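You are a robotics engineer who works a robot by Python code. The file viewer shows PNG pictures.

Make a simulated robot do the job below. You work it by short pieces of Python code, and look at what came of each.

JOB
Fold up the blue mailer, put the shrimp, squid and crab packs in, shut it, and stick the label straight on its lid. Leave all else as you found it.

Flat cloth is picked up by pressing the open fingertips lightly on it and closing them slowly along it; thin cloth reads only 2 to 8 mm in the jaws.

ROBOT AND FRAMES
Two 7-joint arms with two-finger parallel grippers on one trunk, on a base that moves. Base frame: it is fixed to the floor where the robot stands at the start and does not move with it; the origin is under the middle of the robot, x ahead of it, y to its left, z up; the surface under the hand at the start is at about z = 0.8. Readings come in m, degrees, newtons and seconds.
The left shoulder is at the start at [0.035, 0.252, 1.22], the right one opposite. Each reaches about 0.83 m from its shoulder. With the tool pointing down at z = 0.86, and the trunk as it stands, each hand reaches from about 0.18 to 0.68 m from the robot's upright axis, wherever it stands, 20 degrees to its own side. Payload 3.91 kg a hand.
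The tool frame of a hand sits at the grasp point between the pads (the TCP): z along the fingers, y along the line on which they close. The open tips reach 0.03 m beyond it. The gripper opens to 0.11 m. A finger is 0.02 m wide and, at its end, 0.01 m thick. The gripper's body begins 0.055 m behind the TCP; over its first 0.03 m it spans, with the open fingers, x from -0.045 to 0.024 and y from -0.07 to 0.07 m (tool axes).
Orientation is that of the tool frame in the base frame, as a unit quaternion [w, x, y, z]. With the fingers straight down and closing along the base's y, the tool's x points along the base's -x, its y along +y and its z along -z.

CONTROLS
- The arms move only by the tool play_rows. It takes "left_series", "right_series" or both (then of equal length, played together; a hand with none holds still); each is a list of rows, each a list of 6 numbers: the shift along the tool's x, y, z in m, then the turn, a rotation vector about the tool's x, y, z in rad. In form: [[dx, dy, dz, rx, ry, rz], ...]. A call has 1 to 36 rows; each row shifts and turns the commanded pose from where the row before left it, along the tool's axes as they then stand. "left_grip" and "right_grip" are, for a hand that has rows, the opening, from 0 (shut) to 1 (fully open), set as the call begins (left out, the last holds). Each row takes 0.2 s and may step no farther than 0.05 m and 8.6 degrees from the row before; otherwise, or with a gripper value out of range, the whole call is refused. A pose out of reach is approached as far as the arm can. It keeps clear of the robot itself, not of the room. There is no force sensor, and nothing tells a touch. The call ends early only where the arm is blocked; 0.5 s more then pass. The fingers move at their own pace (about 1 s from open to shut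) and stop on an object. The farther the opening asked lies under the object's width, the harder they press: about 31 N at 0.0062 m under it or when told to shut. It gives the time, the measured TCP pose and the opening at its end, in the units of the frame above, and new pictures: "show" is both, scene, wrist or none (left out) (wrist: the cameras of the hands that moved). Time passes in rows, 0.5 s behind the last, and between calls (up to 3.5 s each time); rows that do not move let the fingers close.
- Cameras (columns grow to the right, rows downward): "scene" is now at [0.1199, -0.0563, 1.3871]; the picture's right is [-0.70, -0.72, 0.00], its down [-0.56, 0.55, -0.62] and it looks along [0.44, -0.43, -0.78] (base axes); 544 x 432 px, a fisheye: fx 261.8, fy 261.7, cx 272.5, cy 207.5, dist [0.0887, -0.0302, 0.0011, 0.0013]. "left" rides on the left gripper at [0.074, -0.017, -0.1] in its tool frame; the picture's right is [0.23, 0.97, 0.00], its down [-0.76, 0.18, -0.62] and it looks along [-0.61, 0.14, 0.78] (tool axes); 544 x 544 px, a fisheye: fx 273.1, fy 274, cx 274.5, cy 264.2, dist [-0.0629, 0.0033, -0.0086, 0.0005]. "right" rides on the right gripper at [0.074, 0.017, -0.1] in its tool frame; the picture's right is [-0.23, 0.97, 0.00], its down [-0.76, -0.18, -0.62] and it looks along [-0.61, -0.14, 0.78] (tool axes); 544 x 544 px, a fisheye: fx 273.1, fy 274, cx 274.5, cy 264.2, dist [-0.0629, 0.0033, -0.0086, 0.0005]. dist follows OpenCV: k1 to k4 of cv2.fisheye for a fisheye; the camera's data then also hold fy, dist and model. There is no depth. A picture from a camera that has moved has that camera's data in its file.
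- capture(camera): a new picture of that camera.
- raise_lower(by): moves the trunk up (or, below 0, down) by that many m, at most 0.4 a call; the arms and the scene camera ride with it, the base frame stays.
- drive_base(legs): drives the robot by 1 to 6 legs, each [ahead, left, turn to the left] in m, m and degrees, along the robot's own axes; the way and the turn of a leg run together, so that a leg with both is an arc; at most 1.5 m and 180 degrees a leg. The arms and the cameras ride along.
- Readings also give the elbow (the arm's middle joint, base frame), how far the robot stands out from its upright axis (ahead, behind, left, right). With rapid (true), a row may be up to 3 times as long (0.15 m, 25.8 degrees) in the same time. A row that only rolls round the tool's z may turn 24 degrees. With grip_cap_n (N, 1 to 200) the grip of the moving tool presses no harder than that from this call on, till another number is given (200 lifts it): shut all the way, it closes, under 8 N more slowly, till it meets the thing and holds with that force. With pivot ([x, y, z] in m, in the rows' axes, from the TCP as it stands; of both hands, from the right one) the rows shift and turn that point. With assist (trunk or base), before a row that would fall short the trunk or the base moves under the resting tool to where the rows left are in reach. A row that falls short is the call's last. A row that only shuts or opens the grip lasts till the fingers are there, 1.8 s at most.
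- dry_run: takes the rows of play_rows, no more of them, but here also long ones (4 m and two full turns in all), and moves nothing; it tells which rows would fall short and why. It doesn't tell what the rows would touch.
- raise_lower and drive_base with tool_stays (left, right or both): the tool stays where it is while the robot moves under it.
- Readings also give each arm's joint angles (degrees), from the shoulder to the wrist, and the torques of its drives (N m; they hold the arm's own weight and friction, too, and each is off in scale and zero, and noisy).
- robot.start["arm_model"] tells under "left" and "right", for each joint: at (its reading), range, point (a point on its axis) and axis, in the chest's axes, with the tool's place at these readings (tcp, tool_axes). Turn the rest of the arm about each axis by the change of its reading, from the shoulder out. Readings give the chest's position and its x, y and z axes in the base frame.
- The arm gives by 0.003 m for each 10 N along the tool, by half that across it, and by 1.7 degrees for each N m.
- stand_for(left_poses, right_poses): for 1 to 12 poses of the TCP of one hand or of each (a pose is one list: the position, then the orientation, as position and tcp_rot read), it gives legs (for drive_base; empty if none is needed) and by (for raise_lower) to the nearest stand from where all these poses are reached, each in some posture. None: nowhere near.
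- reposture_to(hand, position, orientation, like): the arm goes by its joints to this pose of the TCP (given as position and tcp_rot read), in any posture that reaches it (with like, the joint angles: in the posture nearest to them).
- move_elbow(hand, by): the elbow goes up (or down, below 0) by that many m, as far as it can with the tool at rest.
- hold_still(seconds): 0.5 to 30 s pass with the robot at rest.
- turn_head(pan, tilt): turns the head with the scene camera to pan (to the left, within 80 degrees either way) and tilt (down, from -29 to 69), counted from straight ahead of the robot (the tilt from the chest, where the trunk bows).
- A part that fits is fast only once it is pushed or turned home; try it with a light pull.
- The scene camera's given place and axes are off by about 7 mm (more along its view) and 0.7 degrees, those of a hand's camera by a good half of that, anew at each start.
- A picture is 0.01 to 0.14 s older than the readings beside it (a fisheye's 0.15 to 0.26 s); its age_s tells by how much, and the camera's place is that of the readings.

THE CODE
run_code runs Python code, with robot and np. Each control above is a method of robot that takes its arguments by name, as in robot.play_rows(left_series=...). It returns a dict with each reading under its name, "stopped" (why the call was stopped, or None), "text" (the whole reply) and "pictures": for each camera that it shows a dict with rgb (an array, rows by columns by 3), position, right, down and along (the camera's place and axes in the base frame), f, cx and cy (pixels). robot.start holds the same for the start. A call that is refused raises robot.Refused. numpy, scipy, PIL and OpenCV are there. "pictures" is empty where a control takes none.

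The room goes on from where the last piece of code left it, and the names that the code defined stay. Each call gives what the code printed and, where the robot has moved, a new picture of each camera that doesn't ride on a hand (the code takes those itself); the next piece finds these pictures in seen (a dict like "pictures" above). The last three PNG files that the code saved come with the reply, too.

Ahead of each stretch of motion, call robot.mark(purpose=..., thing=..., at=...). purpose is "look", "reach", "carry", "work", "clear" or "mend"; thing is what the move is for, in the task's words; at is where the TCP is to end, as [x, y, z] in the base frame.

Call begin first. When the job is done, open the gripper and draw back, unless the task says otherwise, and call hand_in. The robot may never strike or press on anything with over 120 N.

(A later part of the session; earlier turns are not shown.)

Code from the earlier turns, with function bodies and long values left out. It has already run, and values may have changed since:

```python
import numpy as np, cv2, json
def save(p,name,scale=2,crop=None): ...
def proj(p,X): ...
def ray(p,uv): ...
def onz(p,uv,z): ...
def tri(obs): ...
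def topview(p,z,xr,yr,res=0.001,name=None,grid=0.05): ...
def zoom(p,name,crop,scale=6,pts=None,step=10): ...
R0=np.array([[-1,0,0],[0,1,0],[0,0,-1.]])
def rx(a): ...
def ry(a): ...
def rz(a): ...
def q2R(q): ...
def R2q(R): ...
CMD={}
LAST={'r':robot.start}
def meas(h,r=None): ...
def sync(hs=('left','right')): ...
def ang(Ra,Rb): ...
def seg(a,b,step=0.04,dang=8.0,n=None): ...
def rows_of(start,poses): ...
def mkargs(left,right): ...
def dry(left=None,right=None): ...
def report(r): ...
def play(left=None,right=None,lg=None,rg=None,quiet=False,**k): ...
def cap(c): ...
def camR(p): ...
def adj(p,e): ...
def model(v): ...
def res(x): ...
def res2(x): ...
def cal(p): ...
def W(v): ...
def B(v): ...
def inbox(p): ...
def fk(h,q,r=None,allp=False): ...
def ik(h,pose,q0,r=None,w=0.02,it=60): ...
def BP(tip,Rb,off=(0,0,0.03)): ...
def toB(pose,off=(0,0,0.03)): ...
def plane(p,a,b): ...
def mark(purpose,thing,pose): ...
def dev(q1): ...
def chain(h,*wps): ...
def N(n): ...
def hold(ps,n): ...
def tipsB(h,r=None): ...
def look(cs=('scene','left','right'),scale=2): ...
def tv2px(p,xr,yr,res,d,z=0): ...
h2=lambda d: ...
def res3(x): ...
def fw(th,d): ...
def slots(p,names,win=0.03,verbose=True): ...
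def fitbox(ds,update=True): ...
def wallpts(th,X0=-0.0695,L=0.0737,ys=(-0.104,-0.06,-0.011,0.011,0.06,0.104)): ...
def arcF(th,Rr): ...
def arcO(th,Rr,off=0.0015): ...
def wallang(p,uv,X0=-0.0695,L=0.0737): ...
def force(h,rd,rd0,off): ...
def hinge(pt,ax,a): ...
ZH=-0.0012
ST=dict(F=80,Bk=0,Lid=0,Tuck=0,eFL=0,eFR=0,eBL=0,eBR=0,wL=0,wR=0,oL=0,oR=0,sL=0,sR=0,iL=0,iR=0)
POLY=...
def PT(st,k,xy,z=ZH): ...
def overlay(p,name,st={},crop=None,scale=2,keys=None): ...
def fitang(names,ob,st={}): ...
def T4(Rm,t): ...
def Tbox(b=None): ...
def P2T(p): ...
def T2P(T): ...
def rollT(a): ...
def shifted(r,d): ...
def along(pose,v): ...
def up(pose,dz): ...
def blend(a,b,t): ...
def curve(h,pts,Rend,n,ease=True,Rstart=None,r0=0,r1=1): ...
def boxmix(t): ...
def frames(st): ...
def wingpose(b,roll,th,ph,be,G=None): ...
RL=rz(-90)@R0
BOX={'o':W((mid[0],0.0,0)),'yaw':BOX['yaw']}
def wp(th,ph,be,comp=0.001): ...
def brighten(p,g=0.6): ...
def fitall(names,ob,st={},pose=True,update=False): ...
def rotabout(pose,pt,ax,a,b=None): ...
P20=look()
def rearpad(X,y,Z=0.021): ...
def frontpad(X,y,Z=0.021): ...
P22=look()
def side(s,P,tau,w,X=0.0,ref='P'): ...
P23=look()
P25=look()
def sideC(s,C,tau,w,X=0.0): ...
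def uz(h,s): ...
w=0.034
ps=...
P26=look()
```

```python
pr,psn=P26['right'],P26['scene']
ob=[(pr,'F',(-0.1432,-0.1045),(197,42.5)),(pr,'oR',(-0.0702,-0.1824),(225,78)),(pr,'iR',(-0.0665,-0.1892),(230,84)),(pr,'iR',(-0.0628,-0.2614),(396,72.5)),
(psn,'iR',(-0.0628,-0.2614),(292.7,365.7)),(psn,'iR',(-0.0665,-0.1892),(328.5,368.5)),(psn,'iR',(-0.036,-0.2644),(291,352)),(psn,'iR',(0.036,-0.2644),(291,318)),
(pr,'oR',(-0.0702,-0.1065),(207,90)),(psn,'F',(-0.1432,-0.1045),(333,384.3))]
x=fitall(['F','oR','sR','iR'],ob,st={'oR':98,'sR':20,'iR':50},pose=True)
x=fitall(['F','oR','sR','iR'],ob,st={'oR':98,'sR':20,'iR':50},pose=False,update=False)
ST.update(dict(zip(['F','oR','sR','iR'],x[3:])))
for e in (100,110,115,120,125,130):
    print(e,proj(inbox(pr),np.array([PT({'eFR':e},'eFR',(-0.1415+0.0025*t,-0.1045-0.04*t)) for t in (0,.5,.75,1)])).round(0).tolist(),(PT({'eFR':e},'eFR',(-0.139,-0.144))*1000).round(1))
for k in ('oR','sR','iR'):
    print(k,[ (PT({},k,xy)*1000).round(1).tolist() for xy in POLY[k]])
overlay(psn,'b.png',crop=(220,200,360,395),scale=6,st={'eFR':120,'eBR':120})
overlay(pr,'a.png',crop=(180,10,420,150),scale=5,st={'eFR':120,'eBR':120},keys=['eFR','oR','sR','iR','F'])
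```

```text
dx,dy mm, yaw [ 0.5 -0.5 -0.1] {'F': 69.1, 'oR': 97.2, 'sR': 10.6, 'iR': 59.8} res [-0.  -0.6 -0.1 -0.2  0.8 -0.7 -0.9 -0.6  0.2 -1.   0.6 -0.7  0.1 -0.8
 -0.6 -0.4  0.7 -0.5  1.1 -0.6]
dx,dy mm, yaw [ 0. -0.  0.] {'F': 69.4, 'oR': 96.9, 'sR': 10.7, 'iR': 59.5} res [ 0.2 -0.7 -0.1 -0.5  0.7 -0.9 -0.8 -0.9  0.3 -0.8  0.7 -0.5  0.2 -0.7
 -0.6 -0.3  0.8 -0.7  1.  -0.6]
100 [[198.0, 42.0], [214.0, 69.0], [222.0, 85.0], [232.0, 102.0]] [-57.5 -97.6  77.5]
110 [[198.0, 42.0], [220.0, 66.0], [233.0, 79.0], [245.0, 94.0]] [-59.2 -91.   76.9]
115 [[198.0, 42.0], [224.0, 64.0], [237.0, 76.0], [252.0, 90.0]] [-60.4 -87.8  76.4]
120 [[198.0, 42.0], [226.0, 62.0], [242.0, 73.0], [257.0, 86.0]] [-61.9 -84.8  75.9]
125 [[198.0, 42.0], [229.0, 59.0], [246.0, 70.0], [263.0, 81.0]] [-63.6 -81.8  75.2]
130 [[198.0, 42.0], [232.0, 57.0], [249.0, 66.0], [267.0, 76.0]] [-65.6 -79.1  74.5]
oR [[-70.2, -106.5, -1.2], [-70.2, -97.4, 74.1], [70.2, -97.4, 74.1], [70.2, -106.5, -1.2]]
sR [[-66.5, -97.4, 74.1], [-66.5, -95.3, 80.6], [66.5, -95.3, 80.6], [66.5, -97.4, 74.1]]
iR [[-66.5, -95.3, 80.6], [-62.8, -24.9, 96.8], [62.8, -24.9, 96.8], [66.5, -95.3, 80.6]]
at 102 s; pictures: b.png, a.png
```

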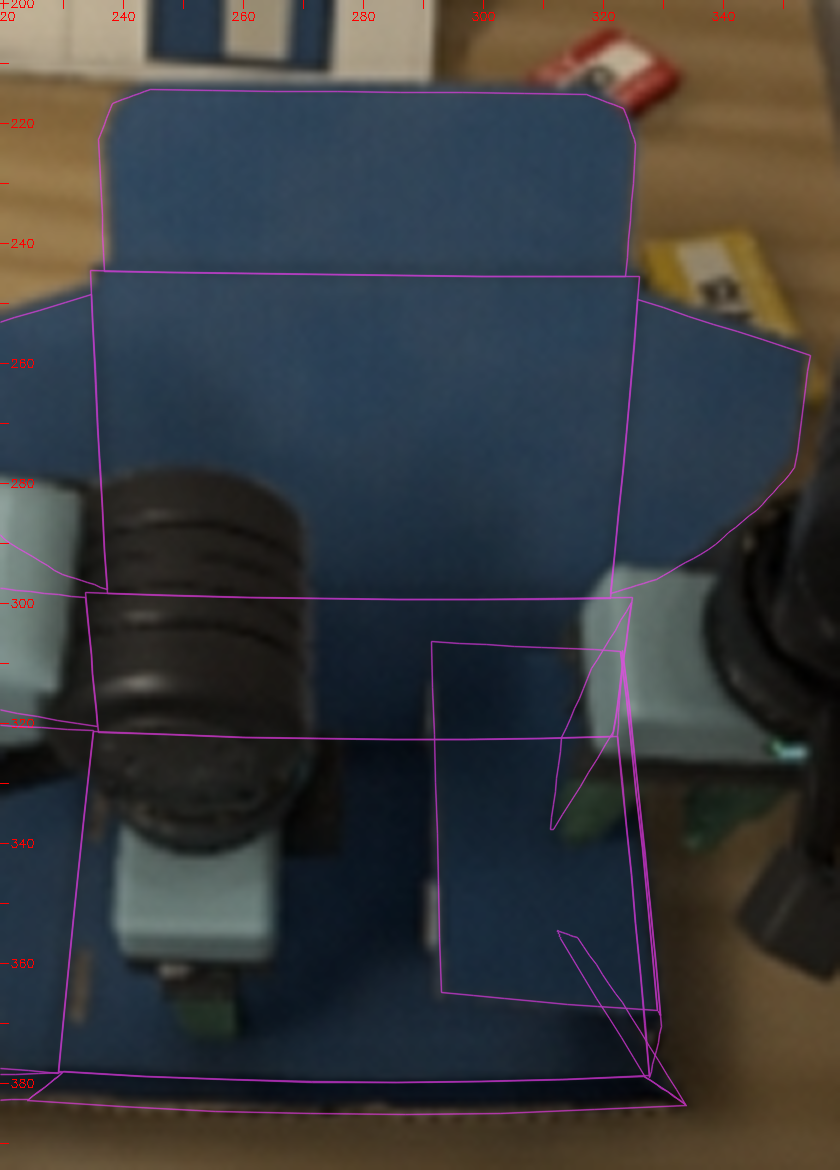

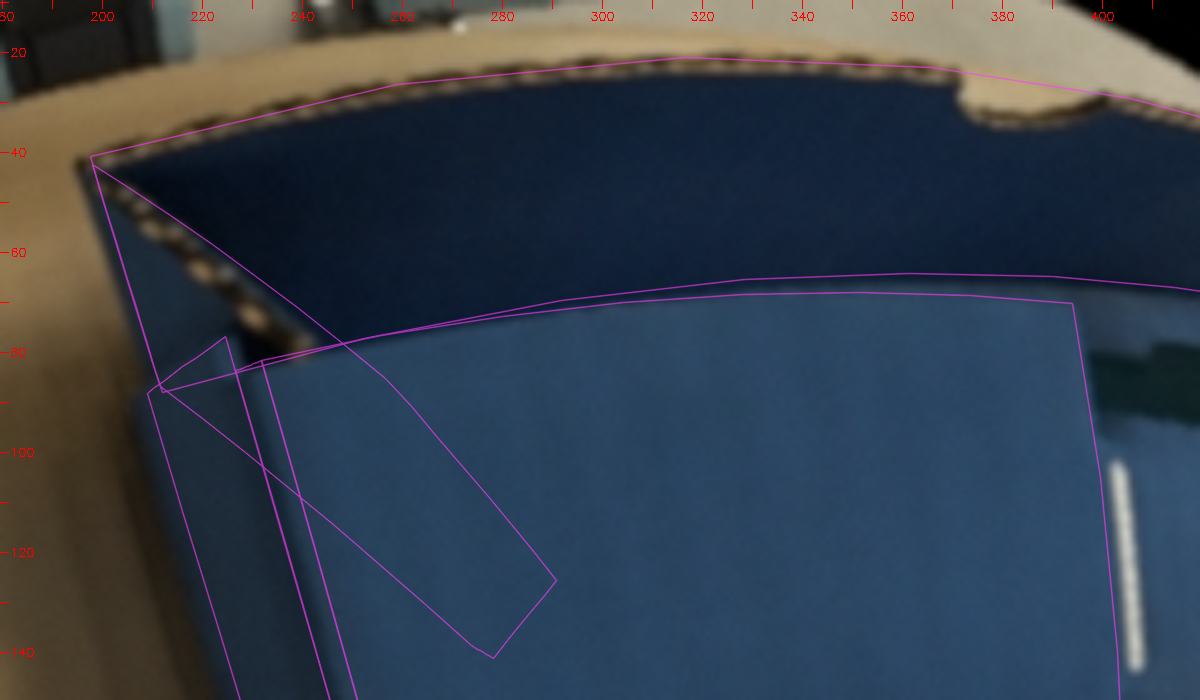

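```python
import linecache
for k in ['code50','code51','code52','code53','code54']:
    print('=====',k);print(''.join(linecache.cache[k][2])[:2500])
zoom(brighten(P22['scene']),'a.png',(140,200,420,420),4)
zoom(brighten(P23['scene']),'b.png',(140,200,420,420),4)
zoom(brighten(P20['left']),'c.png',(0,0,544,544),2)
```

```text
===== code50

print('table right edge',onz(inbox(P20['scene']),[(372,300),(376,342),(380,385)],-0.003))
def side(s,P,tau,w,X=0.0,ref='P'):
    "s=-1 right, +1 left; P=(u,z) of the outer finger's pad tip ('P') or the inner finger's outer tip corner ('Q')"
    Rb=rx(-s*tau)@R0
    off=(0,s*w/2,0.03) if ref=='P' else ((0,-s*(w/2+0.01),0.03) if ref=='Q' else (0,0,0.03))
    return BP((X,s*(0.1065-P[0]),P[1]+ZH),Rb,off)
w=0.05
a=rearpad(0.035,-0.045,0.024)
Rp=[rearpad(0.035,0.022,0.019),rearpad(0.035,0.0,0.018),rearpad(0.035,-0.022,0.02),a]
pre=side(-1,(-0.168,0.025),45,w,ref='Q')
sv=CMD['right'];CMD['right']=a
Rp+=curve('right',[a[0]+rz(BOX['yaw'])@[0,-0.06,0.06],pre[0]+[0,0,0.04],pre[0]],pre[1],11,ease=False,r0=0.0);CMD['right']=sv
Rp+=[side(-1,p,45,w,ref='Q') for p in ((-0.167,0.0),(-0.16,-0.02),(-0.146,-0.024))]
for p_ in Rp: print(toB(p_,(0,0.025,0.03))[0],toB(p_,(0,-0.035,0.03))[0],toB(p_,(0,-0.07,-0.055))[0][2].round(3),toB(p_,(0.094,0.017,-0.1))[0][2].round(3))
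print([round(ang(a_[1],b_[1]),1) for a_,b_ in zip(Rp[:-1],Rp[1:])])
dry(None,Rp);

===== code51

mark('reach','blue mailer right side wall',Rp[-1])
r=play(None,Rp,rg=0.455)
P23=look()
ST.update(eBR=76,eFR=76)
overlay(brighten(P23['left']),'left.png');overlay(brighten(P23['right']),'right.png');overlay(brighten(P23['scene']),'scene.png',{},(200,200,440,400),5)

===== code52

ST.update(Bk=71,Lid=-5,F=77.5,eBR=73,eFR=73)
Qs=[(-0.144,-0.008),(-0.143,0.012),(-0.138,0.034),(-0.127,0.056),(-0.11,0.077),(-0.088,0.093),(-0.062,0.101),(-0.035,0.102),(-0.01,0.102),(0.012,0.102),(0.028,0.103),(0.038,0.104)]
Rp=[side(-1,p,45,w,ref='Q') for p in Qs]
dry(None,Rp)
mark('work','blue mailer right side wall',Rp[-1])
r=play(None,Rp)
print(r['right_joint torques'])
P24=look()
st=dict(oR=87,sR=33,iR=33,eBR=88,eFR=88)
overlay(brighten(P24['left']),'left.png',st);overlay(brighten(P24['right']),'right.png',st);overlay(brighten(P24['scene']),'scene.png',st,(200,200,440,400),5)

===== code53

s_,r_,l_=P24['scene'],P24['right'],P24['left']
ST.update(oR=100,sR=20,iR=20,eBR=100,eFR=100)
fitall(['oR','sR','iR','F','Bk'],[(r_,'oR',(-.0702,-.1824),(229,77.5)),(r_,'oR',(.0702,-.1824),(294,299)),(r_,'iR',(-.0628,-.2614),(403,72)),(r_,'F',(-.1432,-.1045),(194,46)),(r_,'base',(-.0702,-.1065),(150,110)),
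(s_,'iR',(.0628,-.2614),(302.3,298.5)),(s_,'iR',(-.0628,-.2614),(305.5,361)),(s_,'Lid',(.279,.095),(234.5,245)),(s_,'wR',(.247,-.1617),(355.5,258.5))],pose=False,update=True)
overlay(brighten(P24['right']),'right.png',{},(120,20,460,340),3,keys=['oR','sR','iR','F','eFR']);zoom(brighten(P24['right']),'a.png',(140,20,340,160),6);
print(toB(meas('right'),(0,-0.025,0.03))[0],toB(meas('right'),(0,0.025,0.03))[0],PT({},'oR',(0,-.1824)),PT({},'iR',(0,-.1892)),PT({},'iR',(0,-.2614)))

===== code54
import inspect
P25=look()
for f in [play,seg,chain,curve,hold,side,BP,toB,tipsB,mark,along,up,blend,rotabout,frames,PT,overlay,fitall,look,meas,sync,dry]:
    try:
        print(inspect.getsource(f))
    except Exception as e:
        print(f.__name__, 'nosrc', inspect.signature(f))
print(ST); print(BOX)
at 102 s; pictures: a.png, b.png, c.png
```

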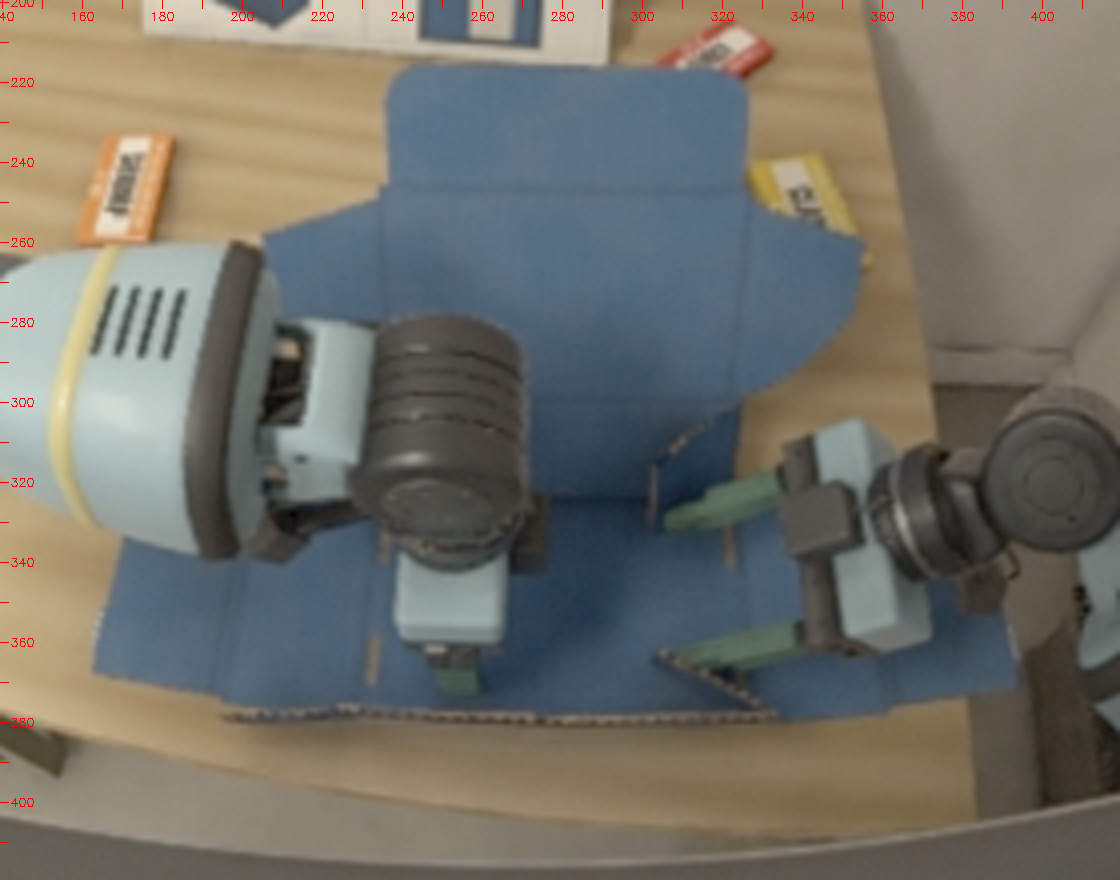

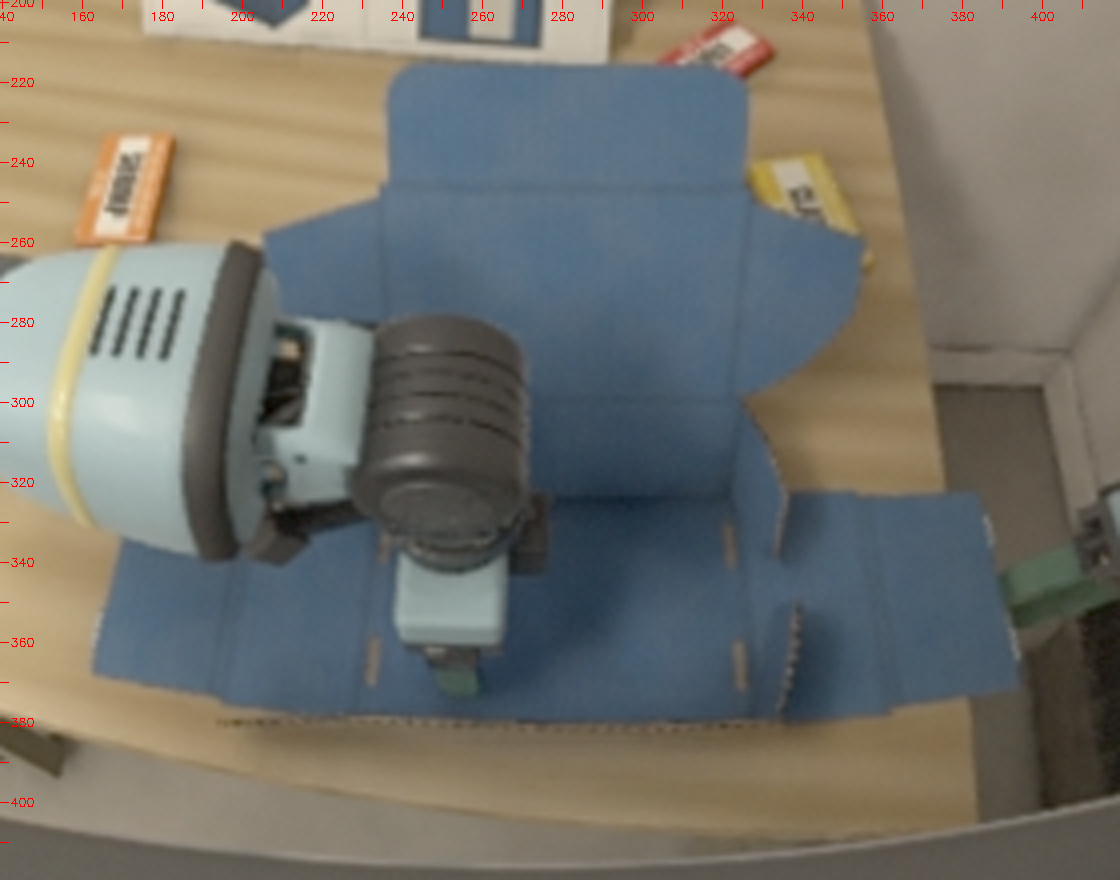

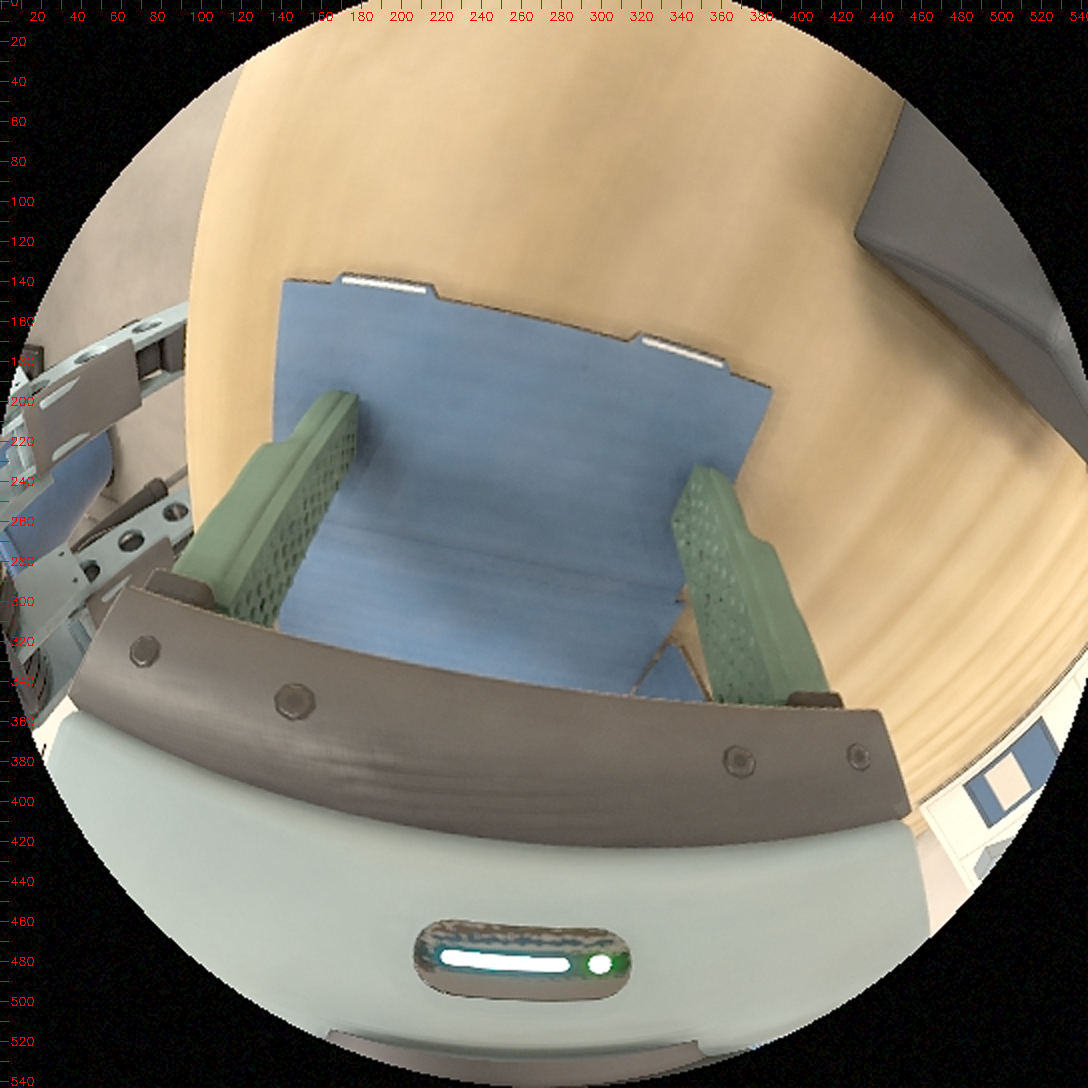

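```python
ST.update(F=69.4,Bk=67,eFR=113,eBR=113)
print('table edge',onz(inbox(P26['scene']),[(143,377),(160,382.5),(200,392),(240,399.5),(300,405)],-0.003).round(3))
zoom(brighten(P26['scene']),'a.png',(130,330,400,420),4)
w=0.034
ease=sideC(-1,(0.028,0.0835),10,w)
Rp=hold(chain('right',(ease,N(3))),3)
a=BP((-0.015,0.083,0.005),RL)
Lp=chain('left',(BP((0,0.05,0.001),RL),N(3)),(BP((-0.004,0.066,0.006),RL),N(1)),(a,N(2)))
PV=(0,-0.09,0)
for t in (1,2.5,4.5,6.5,8,9):
    Lp.append(rotabout(BP((-0.016,0.083,0.005),RL),PV,(0,0,1),t));Rp.append(rotabout(ease,PV,(0,0,1),t))
print(len(Lp),len(Rp),toB(Lp[-1])[0])
dry(Lp,Rp);
```

```text
table edge [[-0.092  0.305 -0.003]
 [-0.098  0.261 -0.003]
 [-0.106  0.167 -0.003]
 [-0.115  0.08  -0.003]
 [-0.124 -0.045 -0.003]]
12 12 [-0.0429  0.0784  0.005 ]
every row is in reach
at 102 s; pictures: scene, a.png
```

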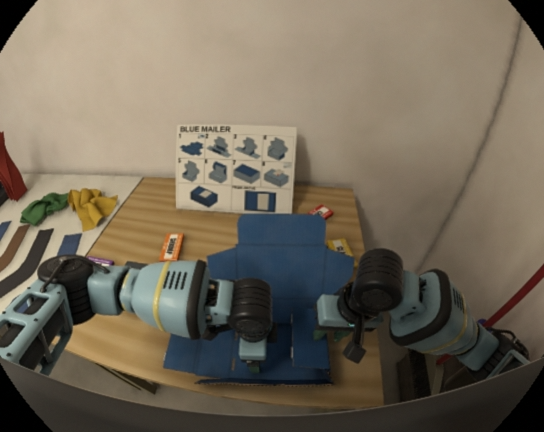

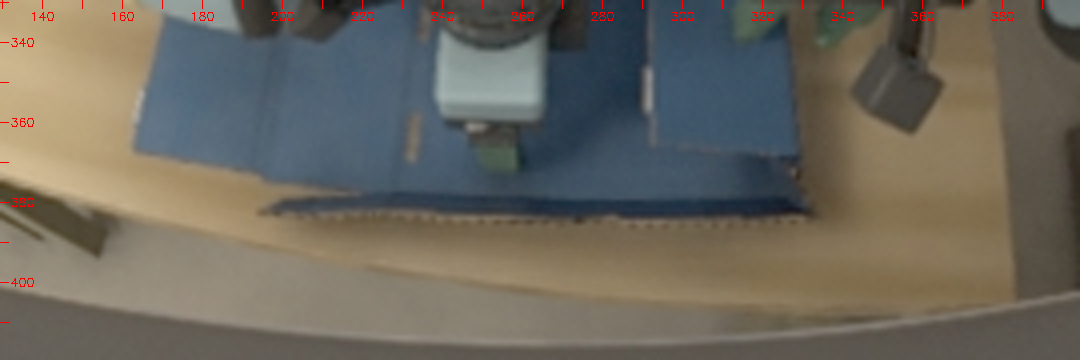

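```python
Rp=hold(chain('right',(ease,N(3))),3)
Lp=chain('left',(BP((0,0.05,0.001),RL),N(3)),(BP((-0.004,0.066,0.006),RL),N(1)),(a,N(2)))
for t in (1,3,5.2,7.4,9,10):
    Lp.append(rotabout(BP((-0.016,0.083,0.005),RL),PV,(0,0,1),t));Rp.append(rotabout(ease,PV,(0,0,1),t))
mark('work','blue mailer, swung so that its left flap overhangs the table edge',Lp[-1])
r=play(Lp,Rp)
BOX0=dict(BOX);pv=W(PV);BOX={'o':pv+rz(10)@(BOX['o']-pv),'yaw':BOX['yaw']+10}
P27=look()
try: fitbox([slots(P27['left'],['sbL','sfL'])],update=False)
except Exception as e: print(e)
print(uz('right',-1),tipsB('left'))
overlay(brighten(P27['scene']),'scene.png',{},(130,190,410,420),4);overlay(brighten(P27['left']),'left.png');overlay(brighten(P27['right']),'right.png')
```

```text
t 105.2 stopped: None
left [ 0.3481 -0.4495  0.8403] err mm [0.7 0.4 2.1] deg 0.08 grip 0.088 j [78.6, 25.5, -98.1, 118.2, 58.5, -85.1, 14.6]
right [ 0.3657 -0.6334  0.9154] err mm [ 1.  -0.2  3.3] deg 0.19 grip 0.0342 j [56.9, 34.8, -57.2, 123.9, 61.0, -100.7, 63.8]
left {'sbL': [0.0364, 0.1025, 0.0288, 0.0054], 'sfL': [-0.0359, 0.1033, 0.0291, 0.0056]}
shift [-0.0009  0.002 ] turn -0.62 res 0.0001
[[-0.0057, 0.0808], [0.0279, 0.0868]] [[-0.0593  0.0833  0.0071]
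 [ 0.0287  0.0834  0.0071]]
at 105 s; pictures: scene, scene.png, left.png, right.png
```

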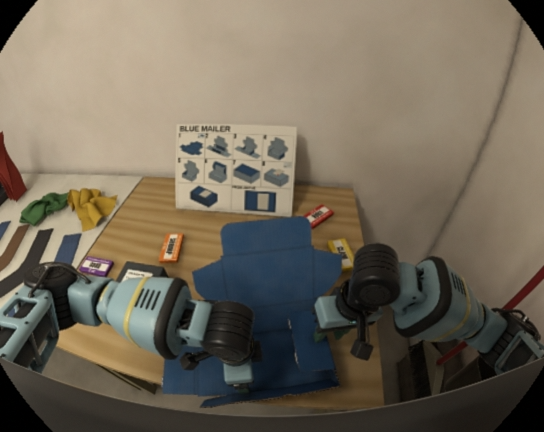

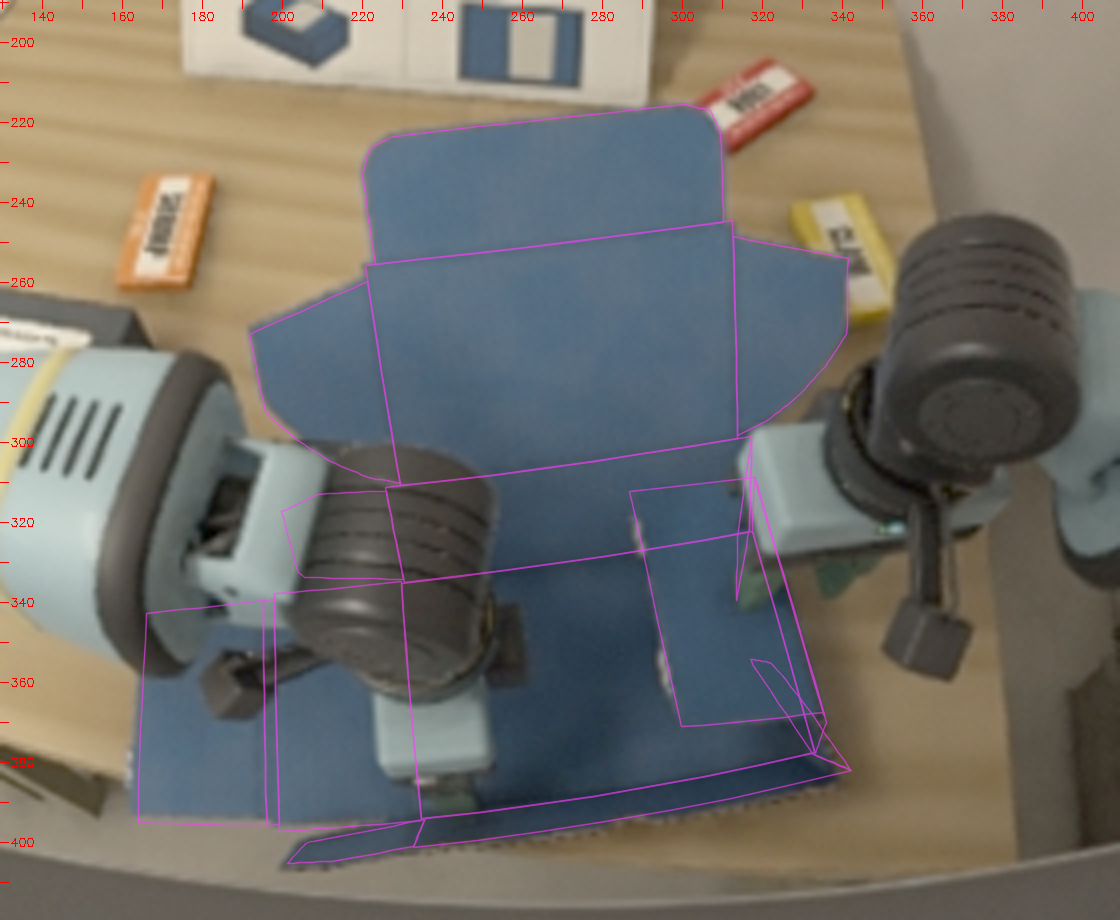

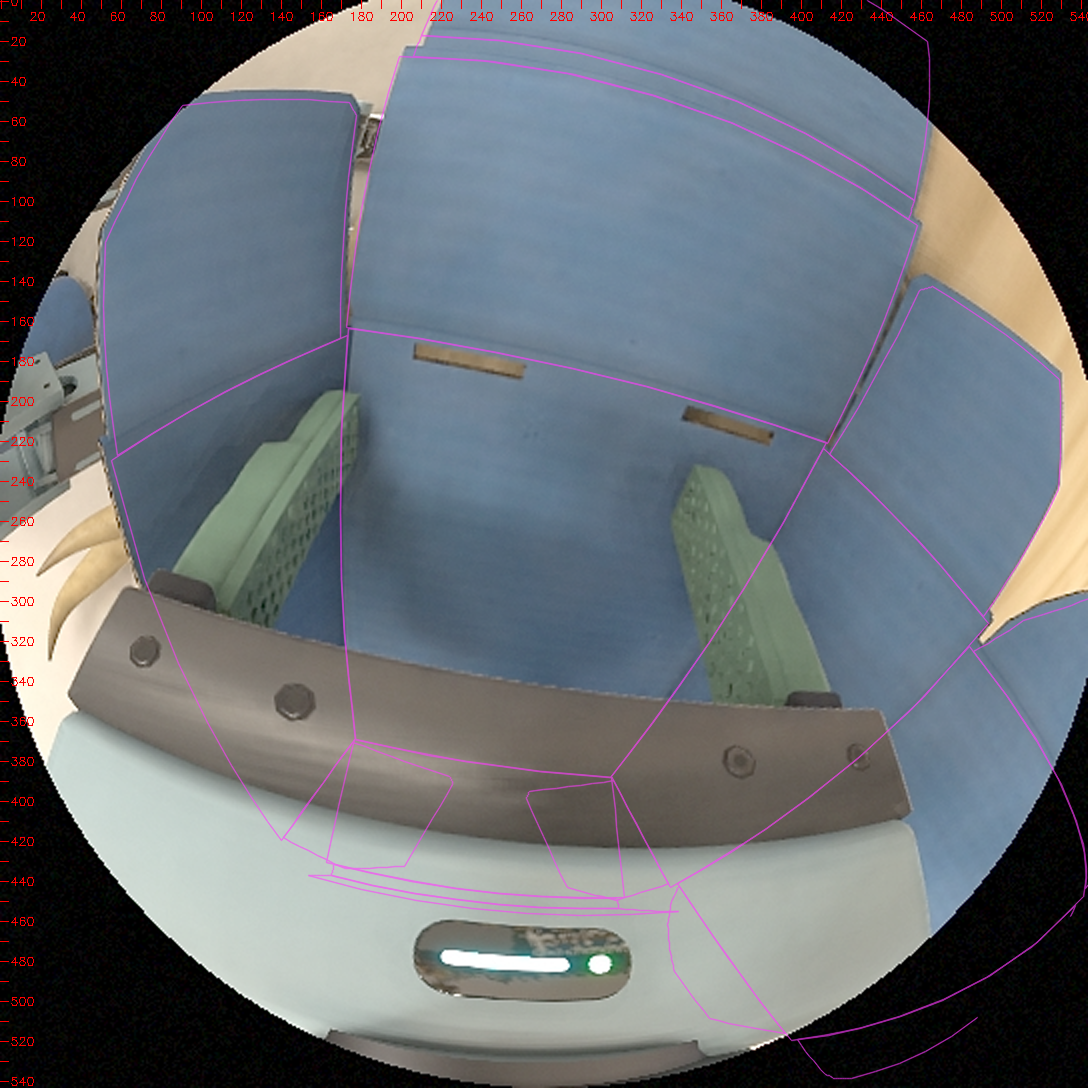

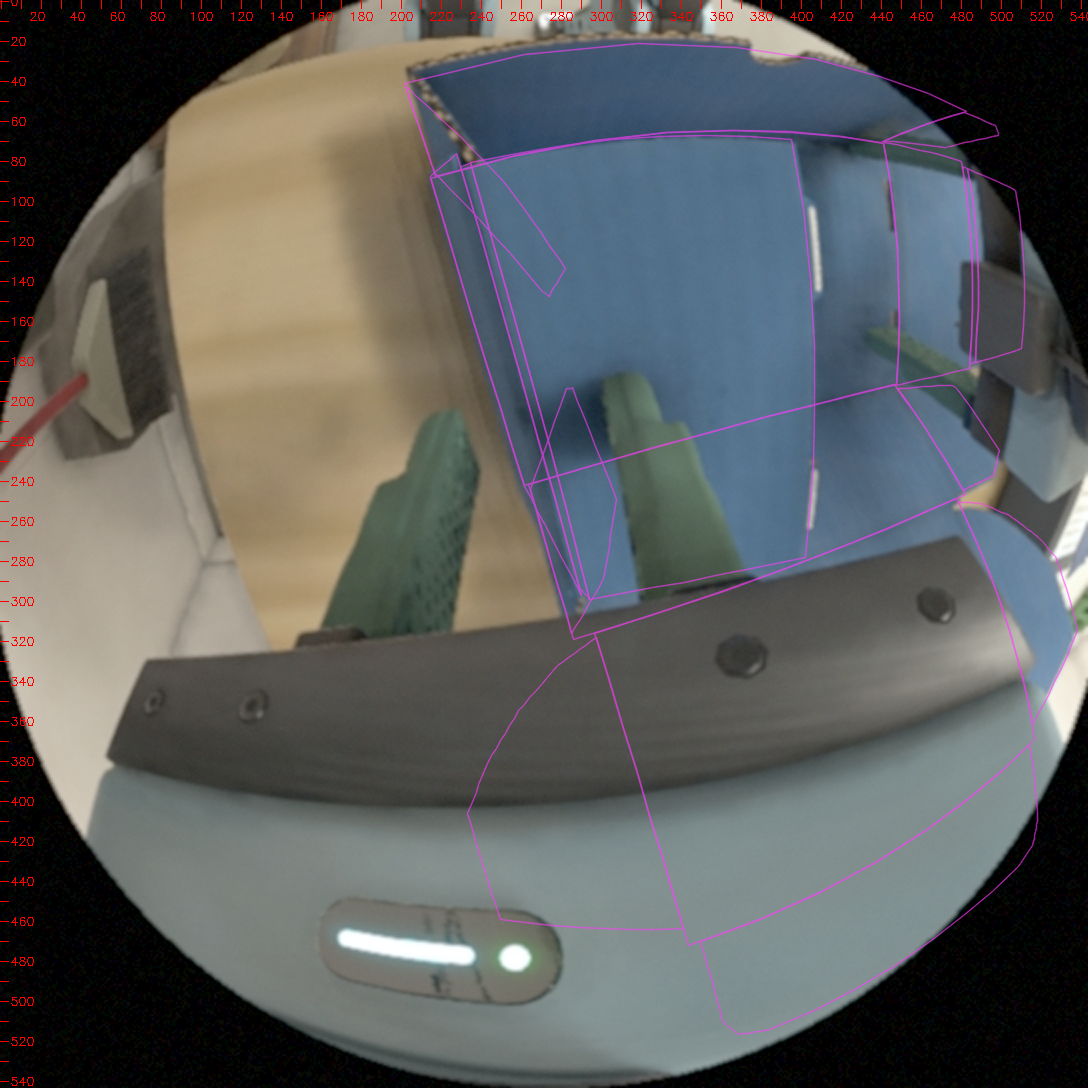

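```python
BOX['o']=W((0,0.0012,0));ST.update(F=67,Bk=67.5,eFL=-3,eBL=-9)
RLt=rx(-28)@RL
def Lrear(X,y,Z=0.025): return BP((X,0.1045+y,Z),RLt,(0,0.035,0.03))
def Lfront(X,y,Z=0.025): return BP((X,0.1045+y,Z),RLt,(0,-0.035,0.03))
Rp=chain('right',(up(CMD['right'],-0.006),N(3)))
pre=Lrear(0.113,0.05);top=along(pre,(0,0,-0.05))
c0=CMD['left'][0]
Lp=curve('left',[c0+[0.03,0.0,0.03],W((0.02,0.14,0.16)),along(pre,(0,0,-0.12))[0]+[-0.01,0,0],top[0]],pre[1],10,ease=False,r0=0.15,r1=0.85)
Lp+=seg(top,Lrear(0.113,0.047),n=3)
path=[(0.10,0.046),(0.087,0.045),(0.073,0.042),(0.06,0.036),(0.048,0.027),(0.04,0.014),(0.036,0.0),(0.035,-0.013),(0.035,-0.024),(0.035,-0.032),(0.035,-0.034)]
Lp+=[Lrear(*p) for p in path]
for p_ in Lp: print((toB(p_,(0,0.035,0.03))[0]*1000).round(),(toB(p_,(0,-0.045,0.03))[0]*1000).round(),(toB(p_,(-0.024,0.07,-0.055))[0]*1000).round(),(toB(p_,(0.095,0.0,-0.09))[0]*1000).round())
print('disp',B((0.497,-0.256,0.89)),B((0.470,-0.213,0.895)))
dry(Lp,Rp);
```

```text
[30. 85. 20.] [-50.  85.  20.] [ 65.  61. 105.] [ -5. 180. 140.]
[39. 93. 40.] [-41.  93.  40.] [ 74.  72. 126.] [  4. 193. 156.]
[ 48. 106.  60.] [-32. 106.  60.] [ 83.  91. 147.] [ 13. 213. 170.]
[ 57. 121.  79.] [-23. 121.  79.] [ 92. 113. 167.] [ 22. 236. 181.]
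[ 67. 139.  95.] [-13. 139.  95.] [102. 136. 183.] [ 32. 260. 188.]
[ 77. 156. 104.] [ -3. 156. 104.] [112. 160. 193.] [ 42. 284. 189.]
[ 88. 171. 107.] [  8. 171. 107.] [123. 181. 195.] [ 53. 304. 183.]
[ 98. 181. 103.] [ 18. 181. 103.] [133. 197. 190.] [ 63. 319. 169.]
[107. 185.  90.] [ 27. 185.  90.] [142. 203. 176.] [ 72. 325. 152.]
[113. 178.  69.] [ 33. 178.  69.] [148. 197. 155.] [ 78. 318. 131.]
[113. 169.  54.] [ 33. 169.  54.] [148. 188. 141.] [ 78. 309. 116.]
[113. 160.  40.] [ 33. 160.  40.] [148. 179. 126.] [ 78. 301. 101.]
[113. 152.  25.] [ 33. 152.  25.] [148. 170. 111.] [ 78. 292.  86.]
[100. 150.  25.] [ 20. 151.  25.] [135. 169. 111.] [ 65. 291.  86.]
[ 87. 150.  25.] [  7. 150.  25.] [122. 168. 111.] [ 52. 290.  86.]
[ 73. 146.  25.] [ -7. 146.  25.] [108. 165. 111.] [ 38. 287.  86.]
[ 60. 141.  25.] [-20. 141.  25.] [ 95. 159. 111.] [ 25. 281.  86.]
[ 48. 132.  25.] [-32. 132.  25.] [ 83. 150. 111.] [ 13. 272.  86.]
[ 40. 119.  25.] [-40. 119.  25.] [ 75. 137. 111.] [  5. 259.  86.]
[ 36. 105.  25.] [-44. 105.  25.] [ 71. 123. 111.] [  1. 245.  86.]
[35. 92. 25.] [-45.  92.  25.] [ 70. 110. 111.] [ -0. 232.  86.]
[35. 80. 25.] [-45.  80.  25.] [ 70.  99. 111.] [ -0. 221.  86.]
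[35. 72. 25.] [-45.  73.  25.] [ 70.  91. 111.] [ -0. 213.  86.]
[35. 71. 25.] [-45.  71.  25.] [ 70.  89. 111.] [ -0. 211.  86.]
disp [0.135  0.2746 0.0868] [0.1083 0.3178 0.0918]
every row is in reach
at 105 s; pictures: scene
```

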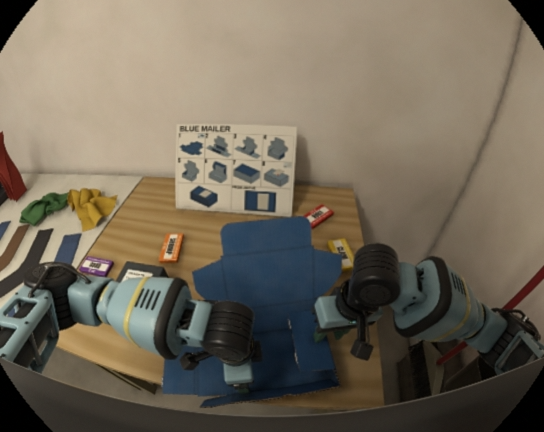

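```python
mark('work','blue mailer back left ear',Lp[-1])
r=play(Lp,Rp,lg=0.636)
print(uz('right',-1),tipsB('left'))
P28=look()
st={'eBL':140}
overlay(brighten(P28['scene']),'scene.png',st,(130,190,410,420),4);overlay(brighten(P28['left']),'left.png',st);overlay(brighten(P28['right']),'right.png',st)
```

```text
t 110.7 stopped: None
left [ 0.3634 -0.4463  0.8552] err mm [0.  0.7 0.5] deg 0.33 grip 0.07 j [68.7, 43.0, -88.6, 125.3, 52.3, -58.3, 2.2]
right [ 0.3643 -0.6336  0.9116] err mm [-0.4 -0.4  5.5] deg 0.6 grip 0.0346 j [56.5, 34.8, -57.3, 123.5, 60.7, -99.9, 63.2]
[[-0.0071, 0.0769], [0.0269, 0.0833]] [[-0.0348  0.0712  0.0253]
 [ 0.0352  0.0712  0.0257]]
at 111 s; pictures: scene, scene.png, left.png, right.png
```

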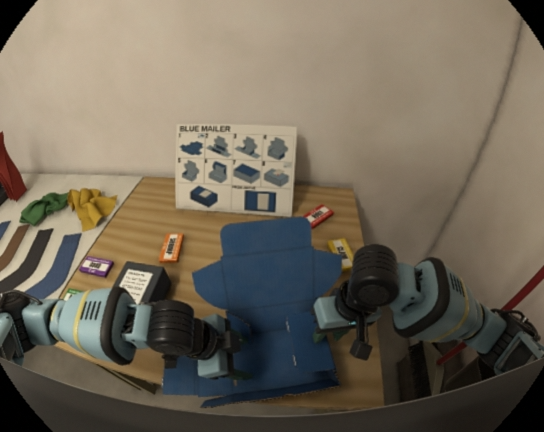

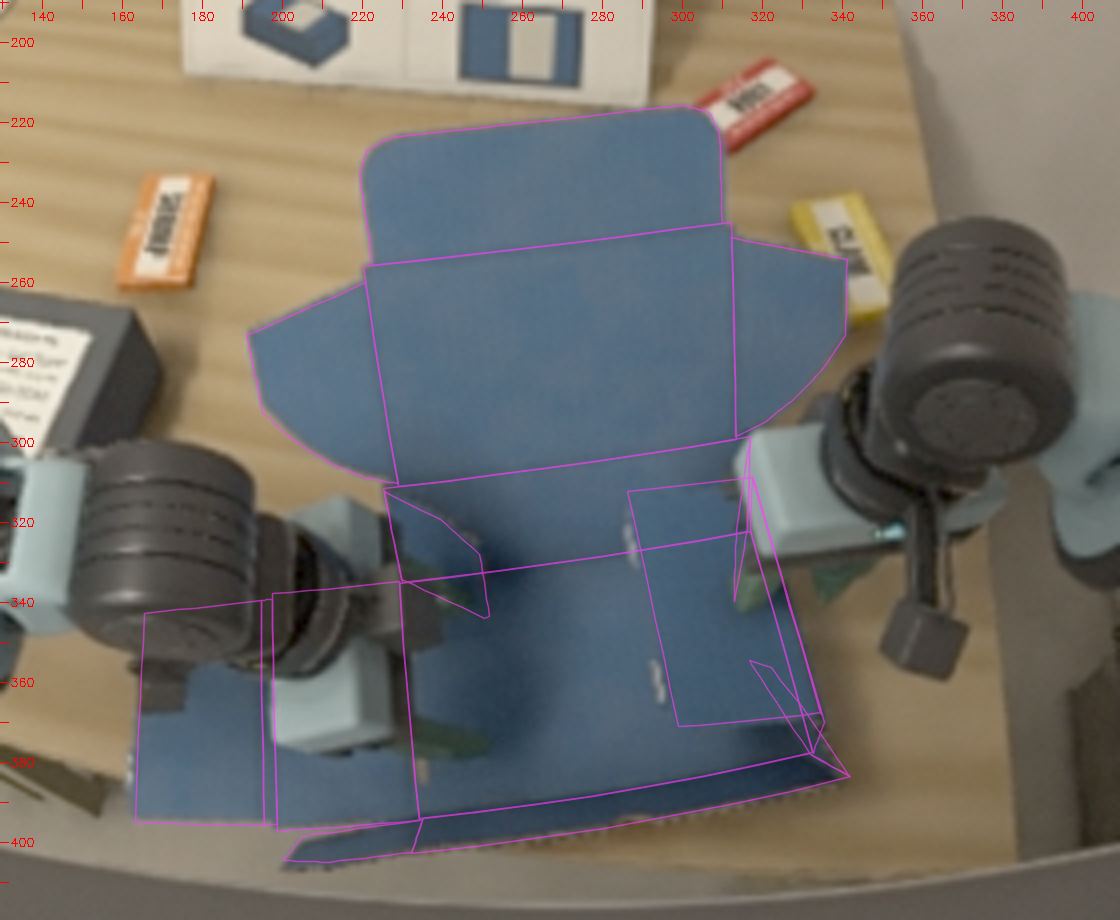

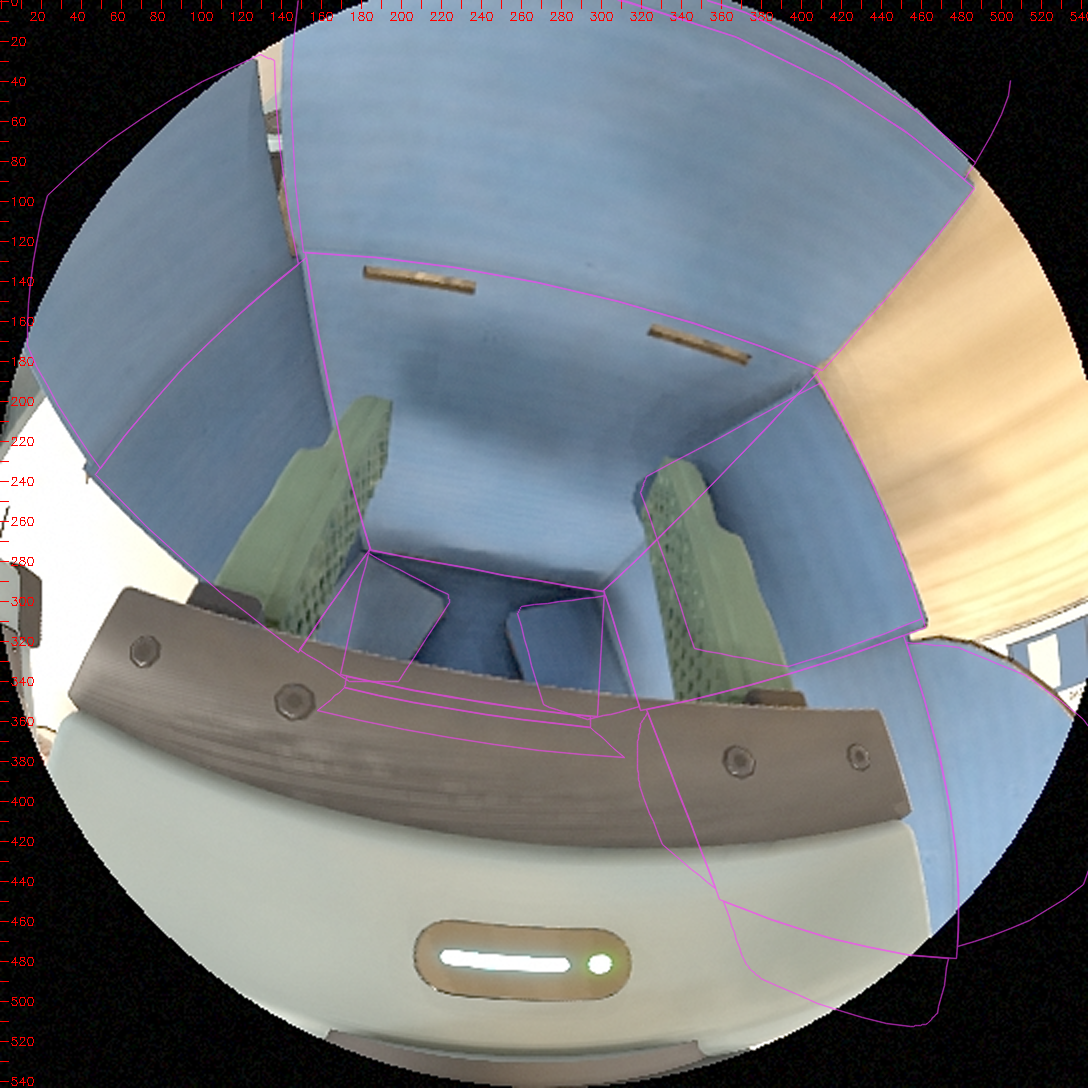

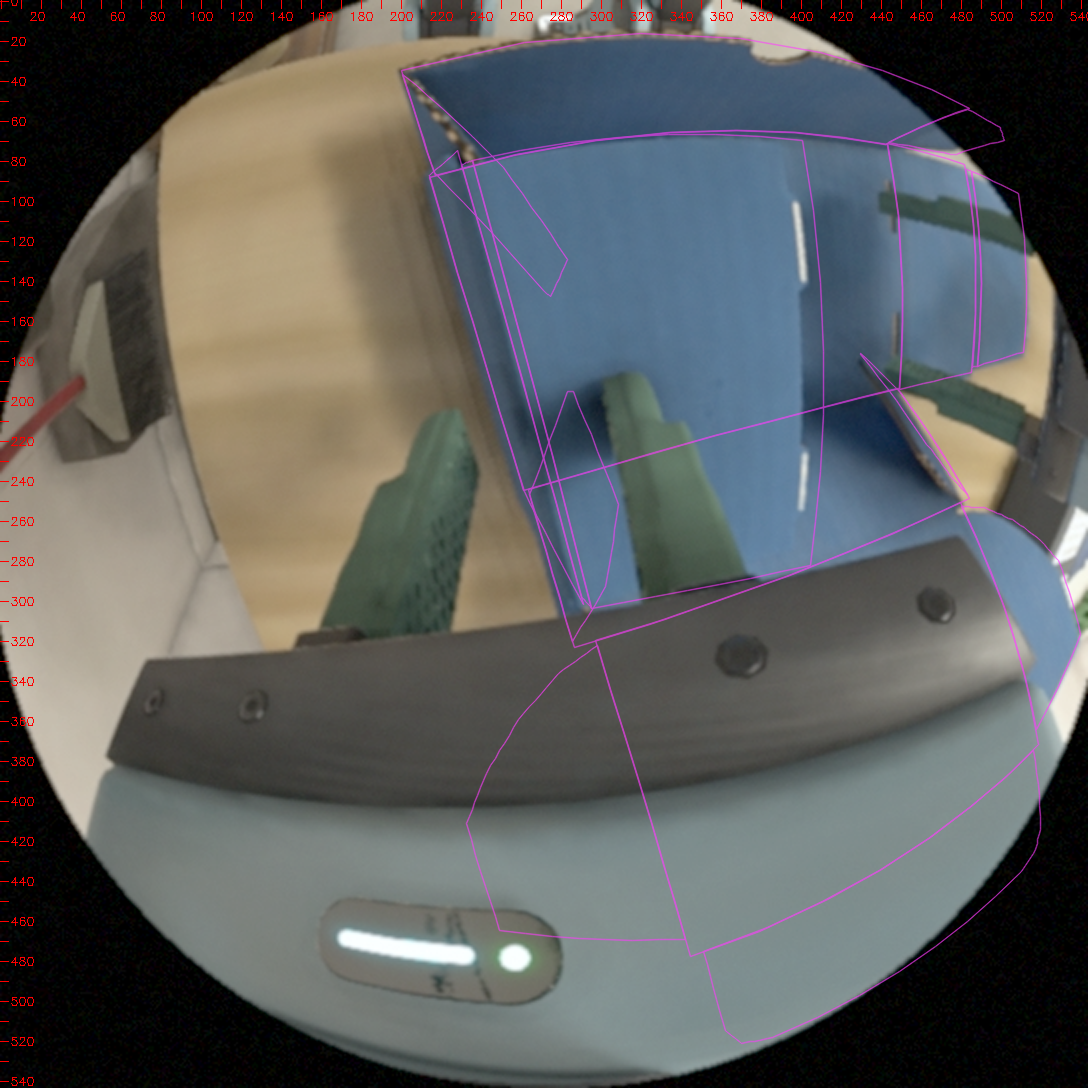

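```python
Rp=chain('right',(up(CMD['right'],-0.002),N(2)))
Lp=[Lrear(0.035,y) for y in (-0.018,0.008,0.038)]+[Lfront(-0.046,0.065),Lfront(-0.064,0.081),Lfront(-0.088,0.083),Lfront(-0.107,0.074),Lfront(-0.108,0.052)]
path=[(-0.097,0.047),(-0.084,0.046),(-0.071,0.046),(-0.058,0.044),(-0.047,0.034),(-0.04,0.018),(-0.036,0.002),(-0.035,-0.012),(-0.035,-0.024),(-0.035,-0.032),(-0.035,-0.035),(-0.035,-0.035)]
Lp+=[Lfront(*p) for p in path]
d=dry(Lp,Rp)
if 'every row' in d['text']:
    mark('work','blue mailer front left ear',Lp[-1])
    r=play(Lp,Rp)
    print(uz('right',-1),tipsB('left'))
    P29=look()
    st={'eBL':140,'eFL':140}
    overlay(brighten(P29['scene']),'scene.png',st,(130,190,410,420),4);overlay(brighten(P29['left']),'left.png',st);overlay(brighten(P29['right']),'right.png',st)
```

```text
every row is in reach
t 114.9 stopped: None
left [ 0.3646 -0.4472  0.8557] err mm [1.2 0.8 1. ] deg 0.33 grip 0.07 j [69.0, 42.7, -88.6, 125.0, 52.5, -58.2, 2.2]
right [ 0.3659 -0.6339  0.9113] err mm [ 1.2 -0.7  7.2] deg 0.69 grip 0.0348 j [56.4, 34.9, -57.3, 123.6, 60.5, -99.7, 63.2]
[[-0.0074, 0.0766], [0.0268, 0.083]] [[-0.0336  0.0703  0.0258]
 [ 0.0364  0.0703  0.0262]]
at 115 s; pictures: scene, scene.png, left.png, right.png
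```

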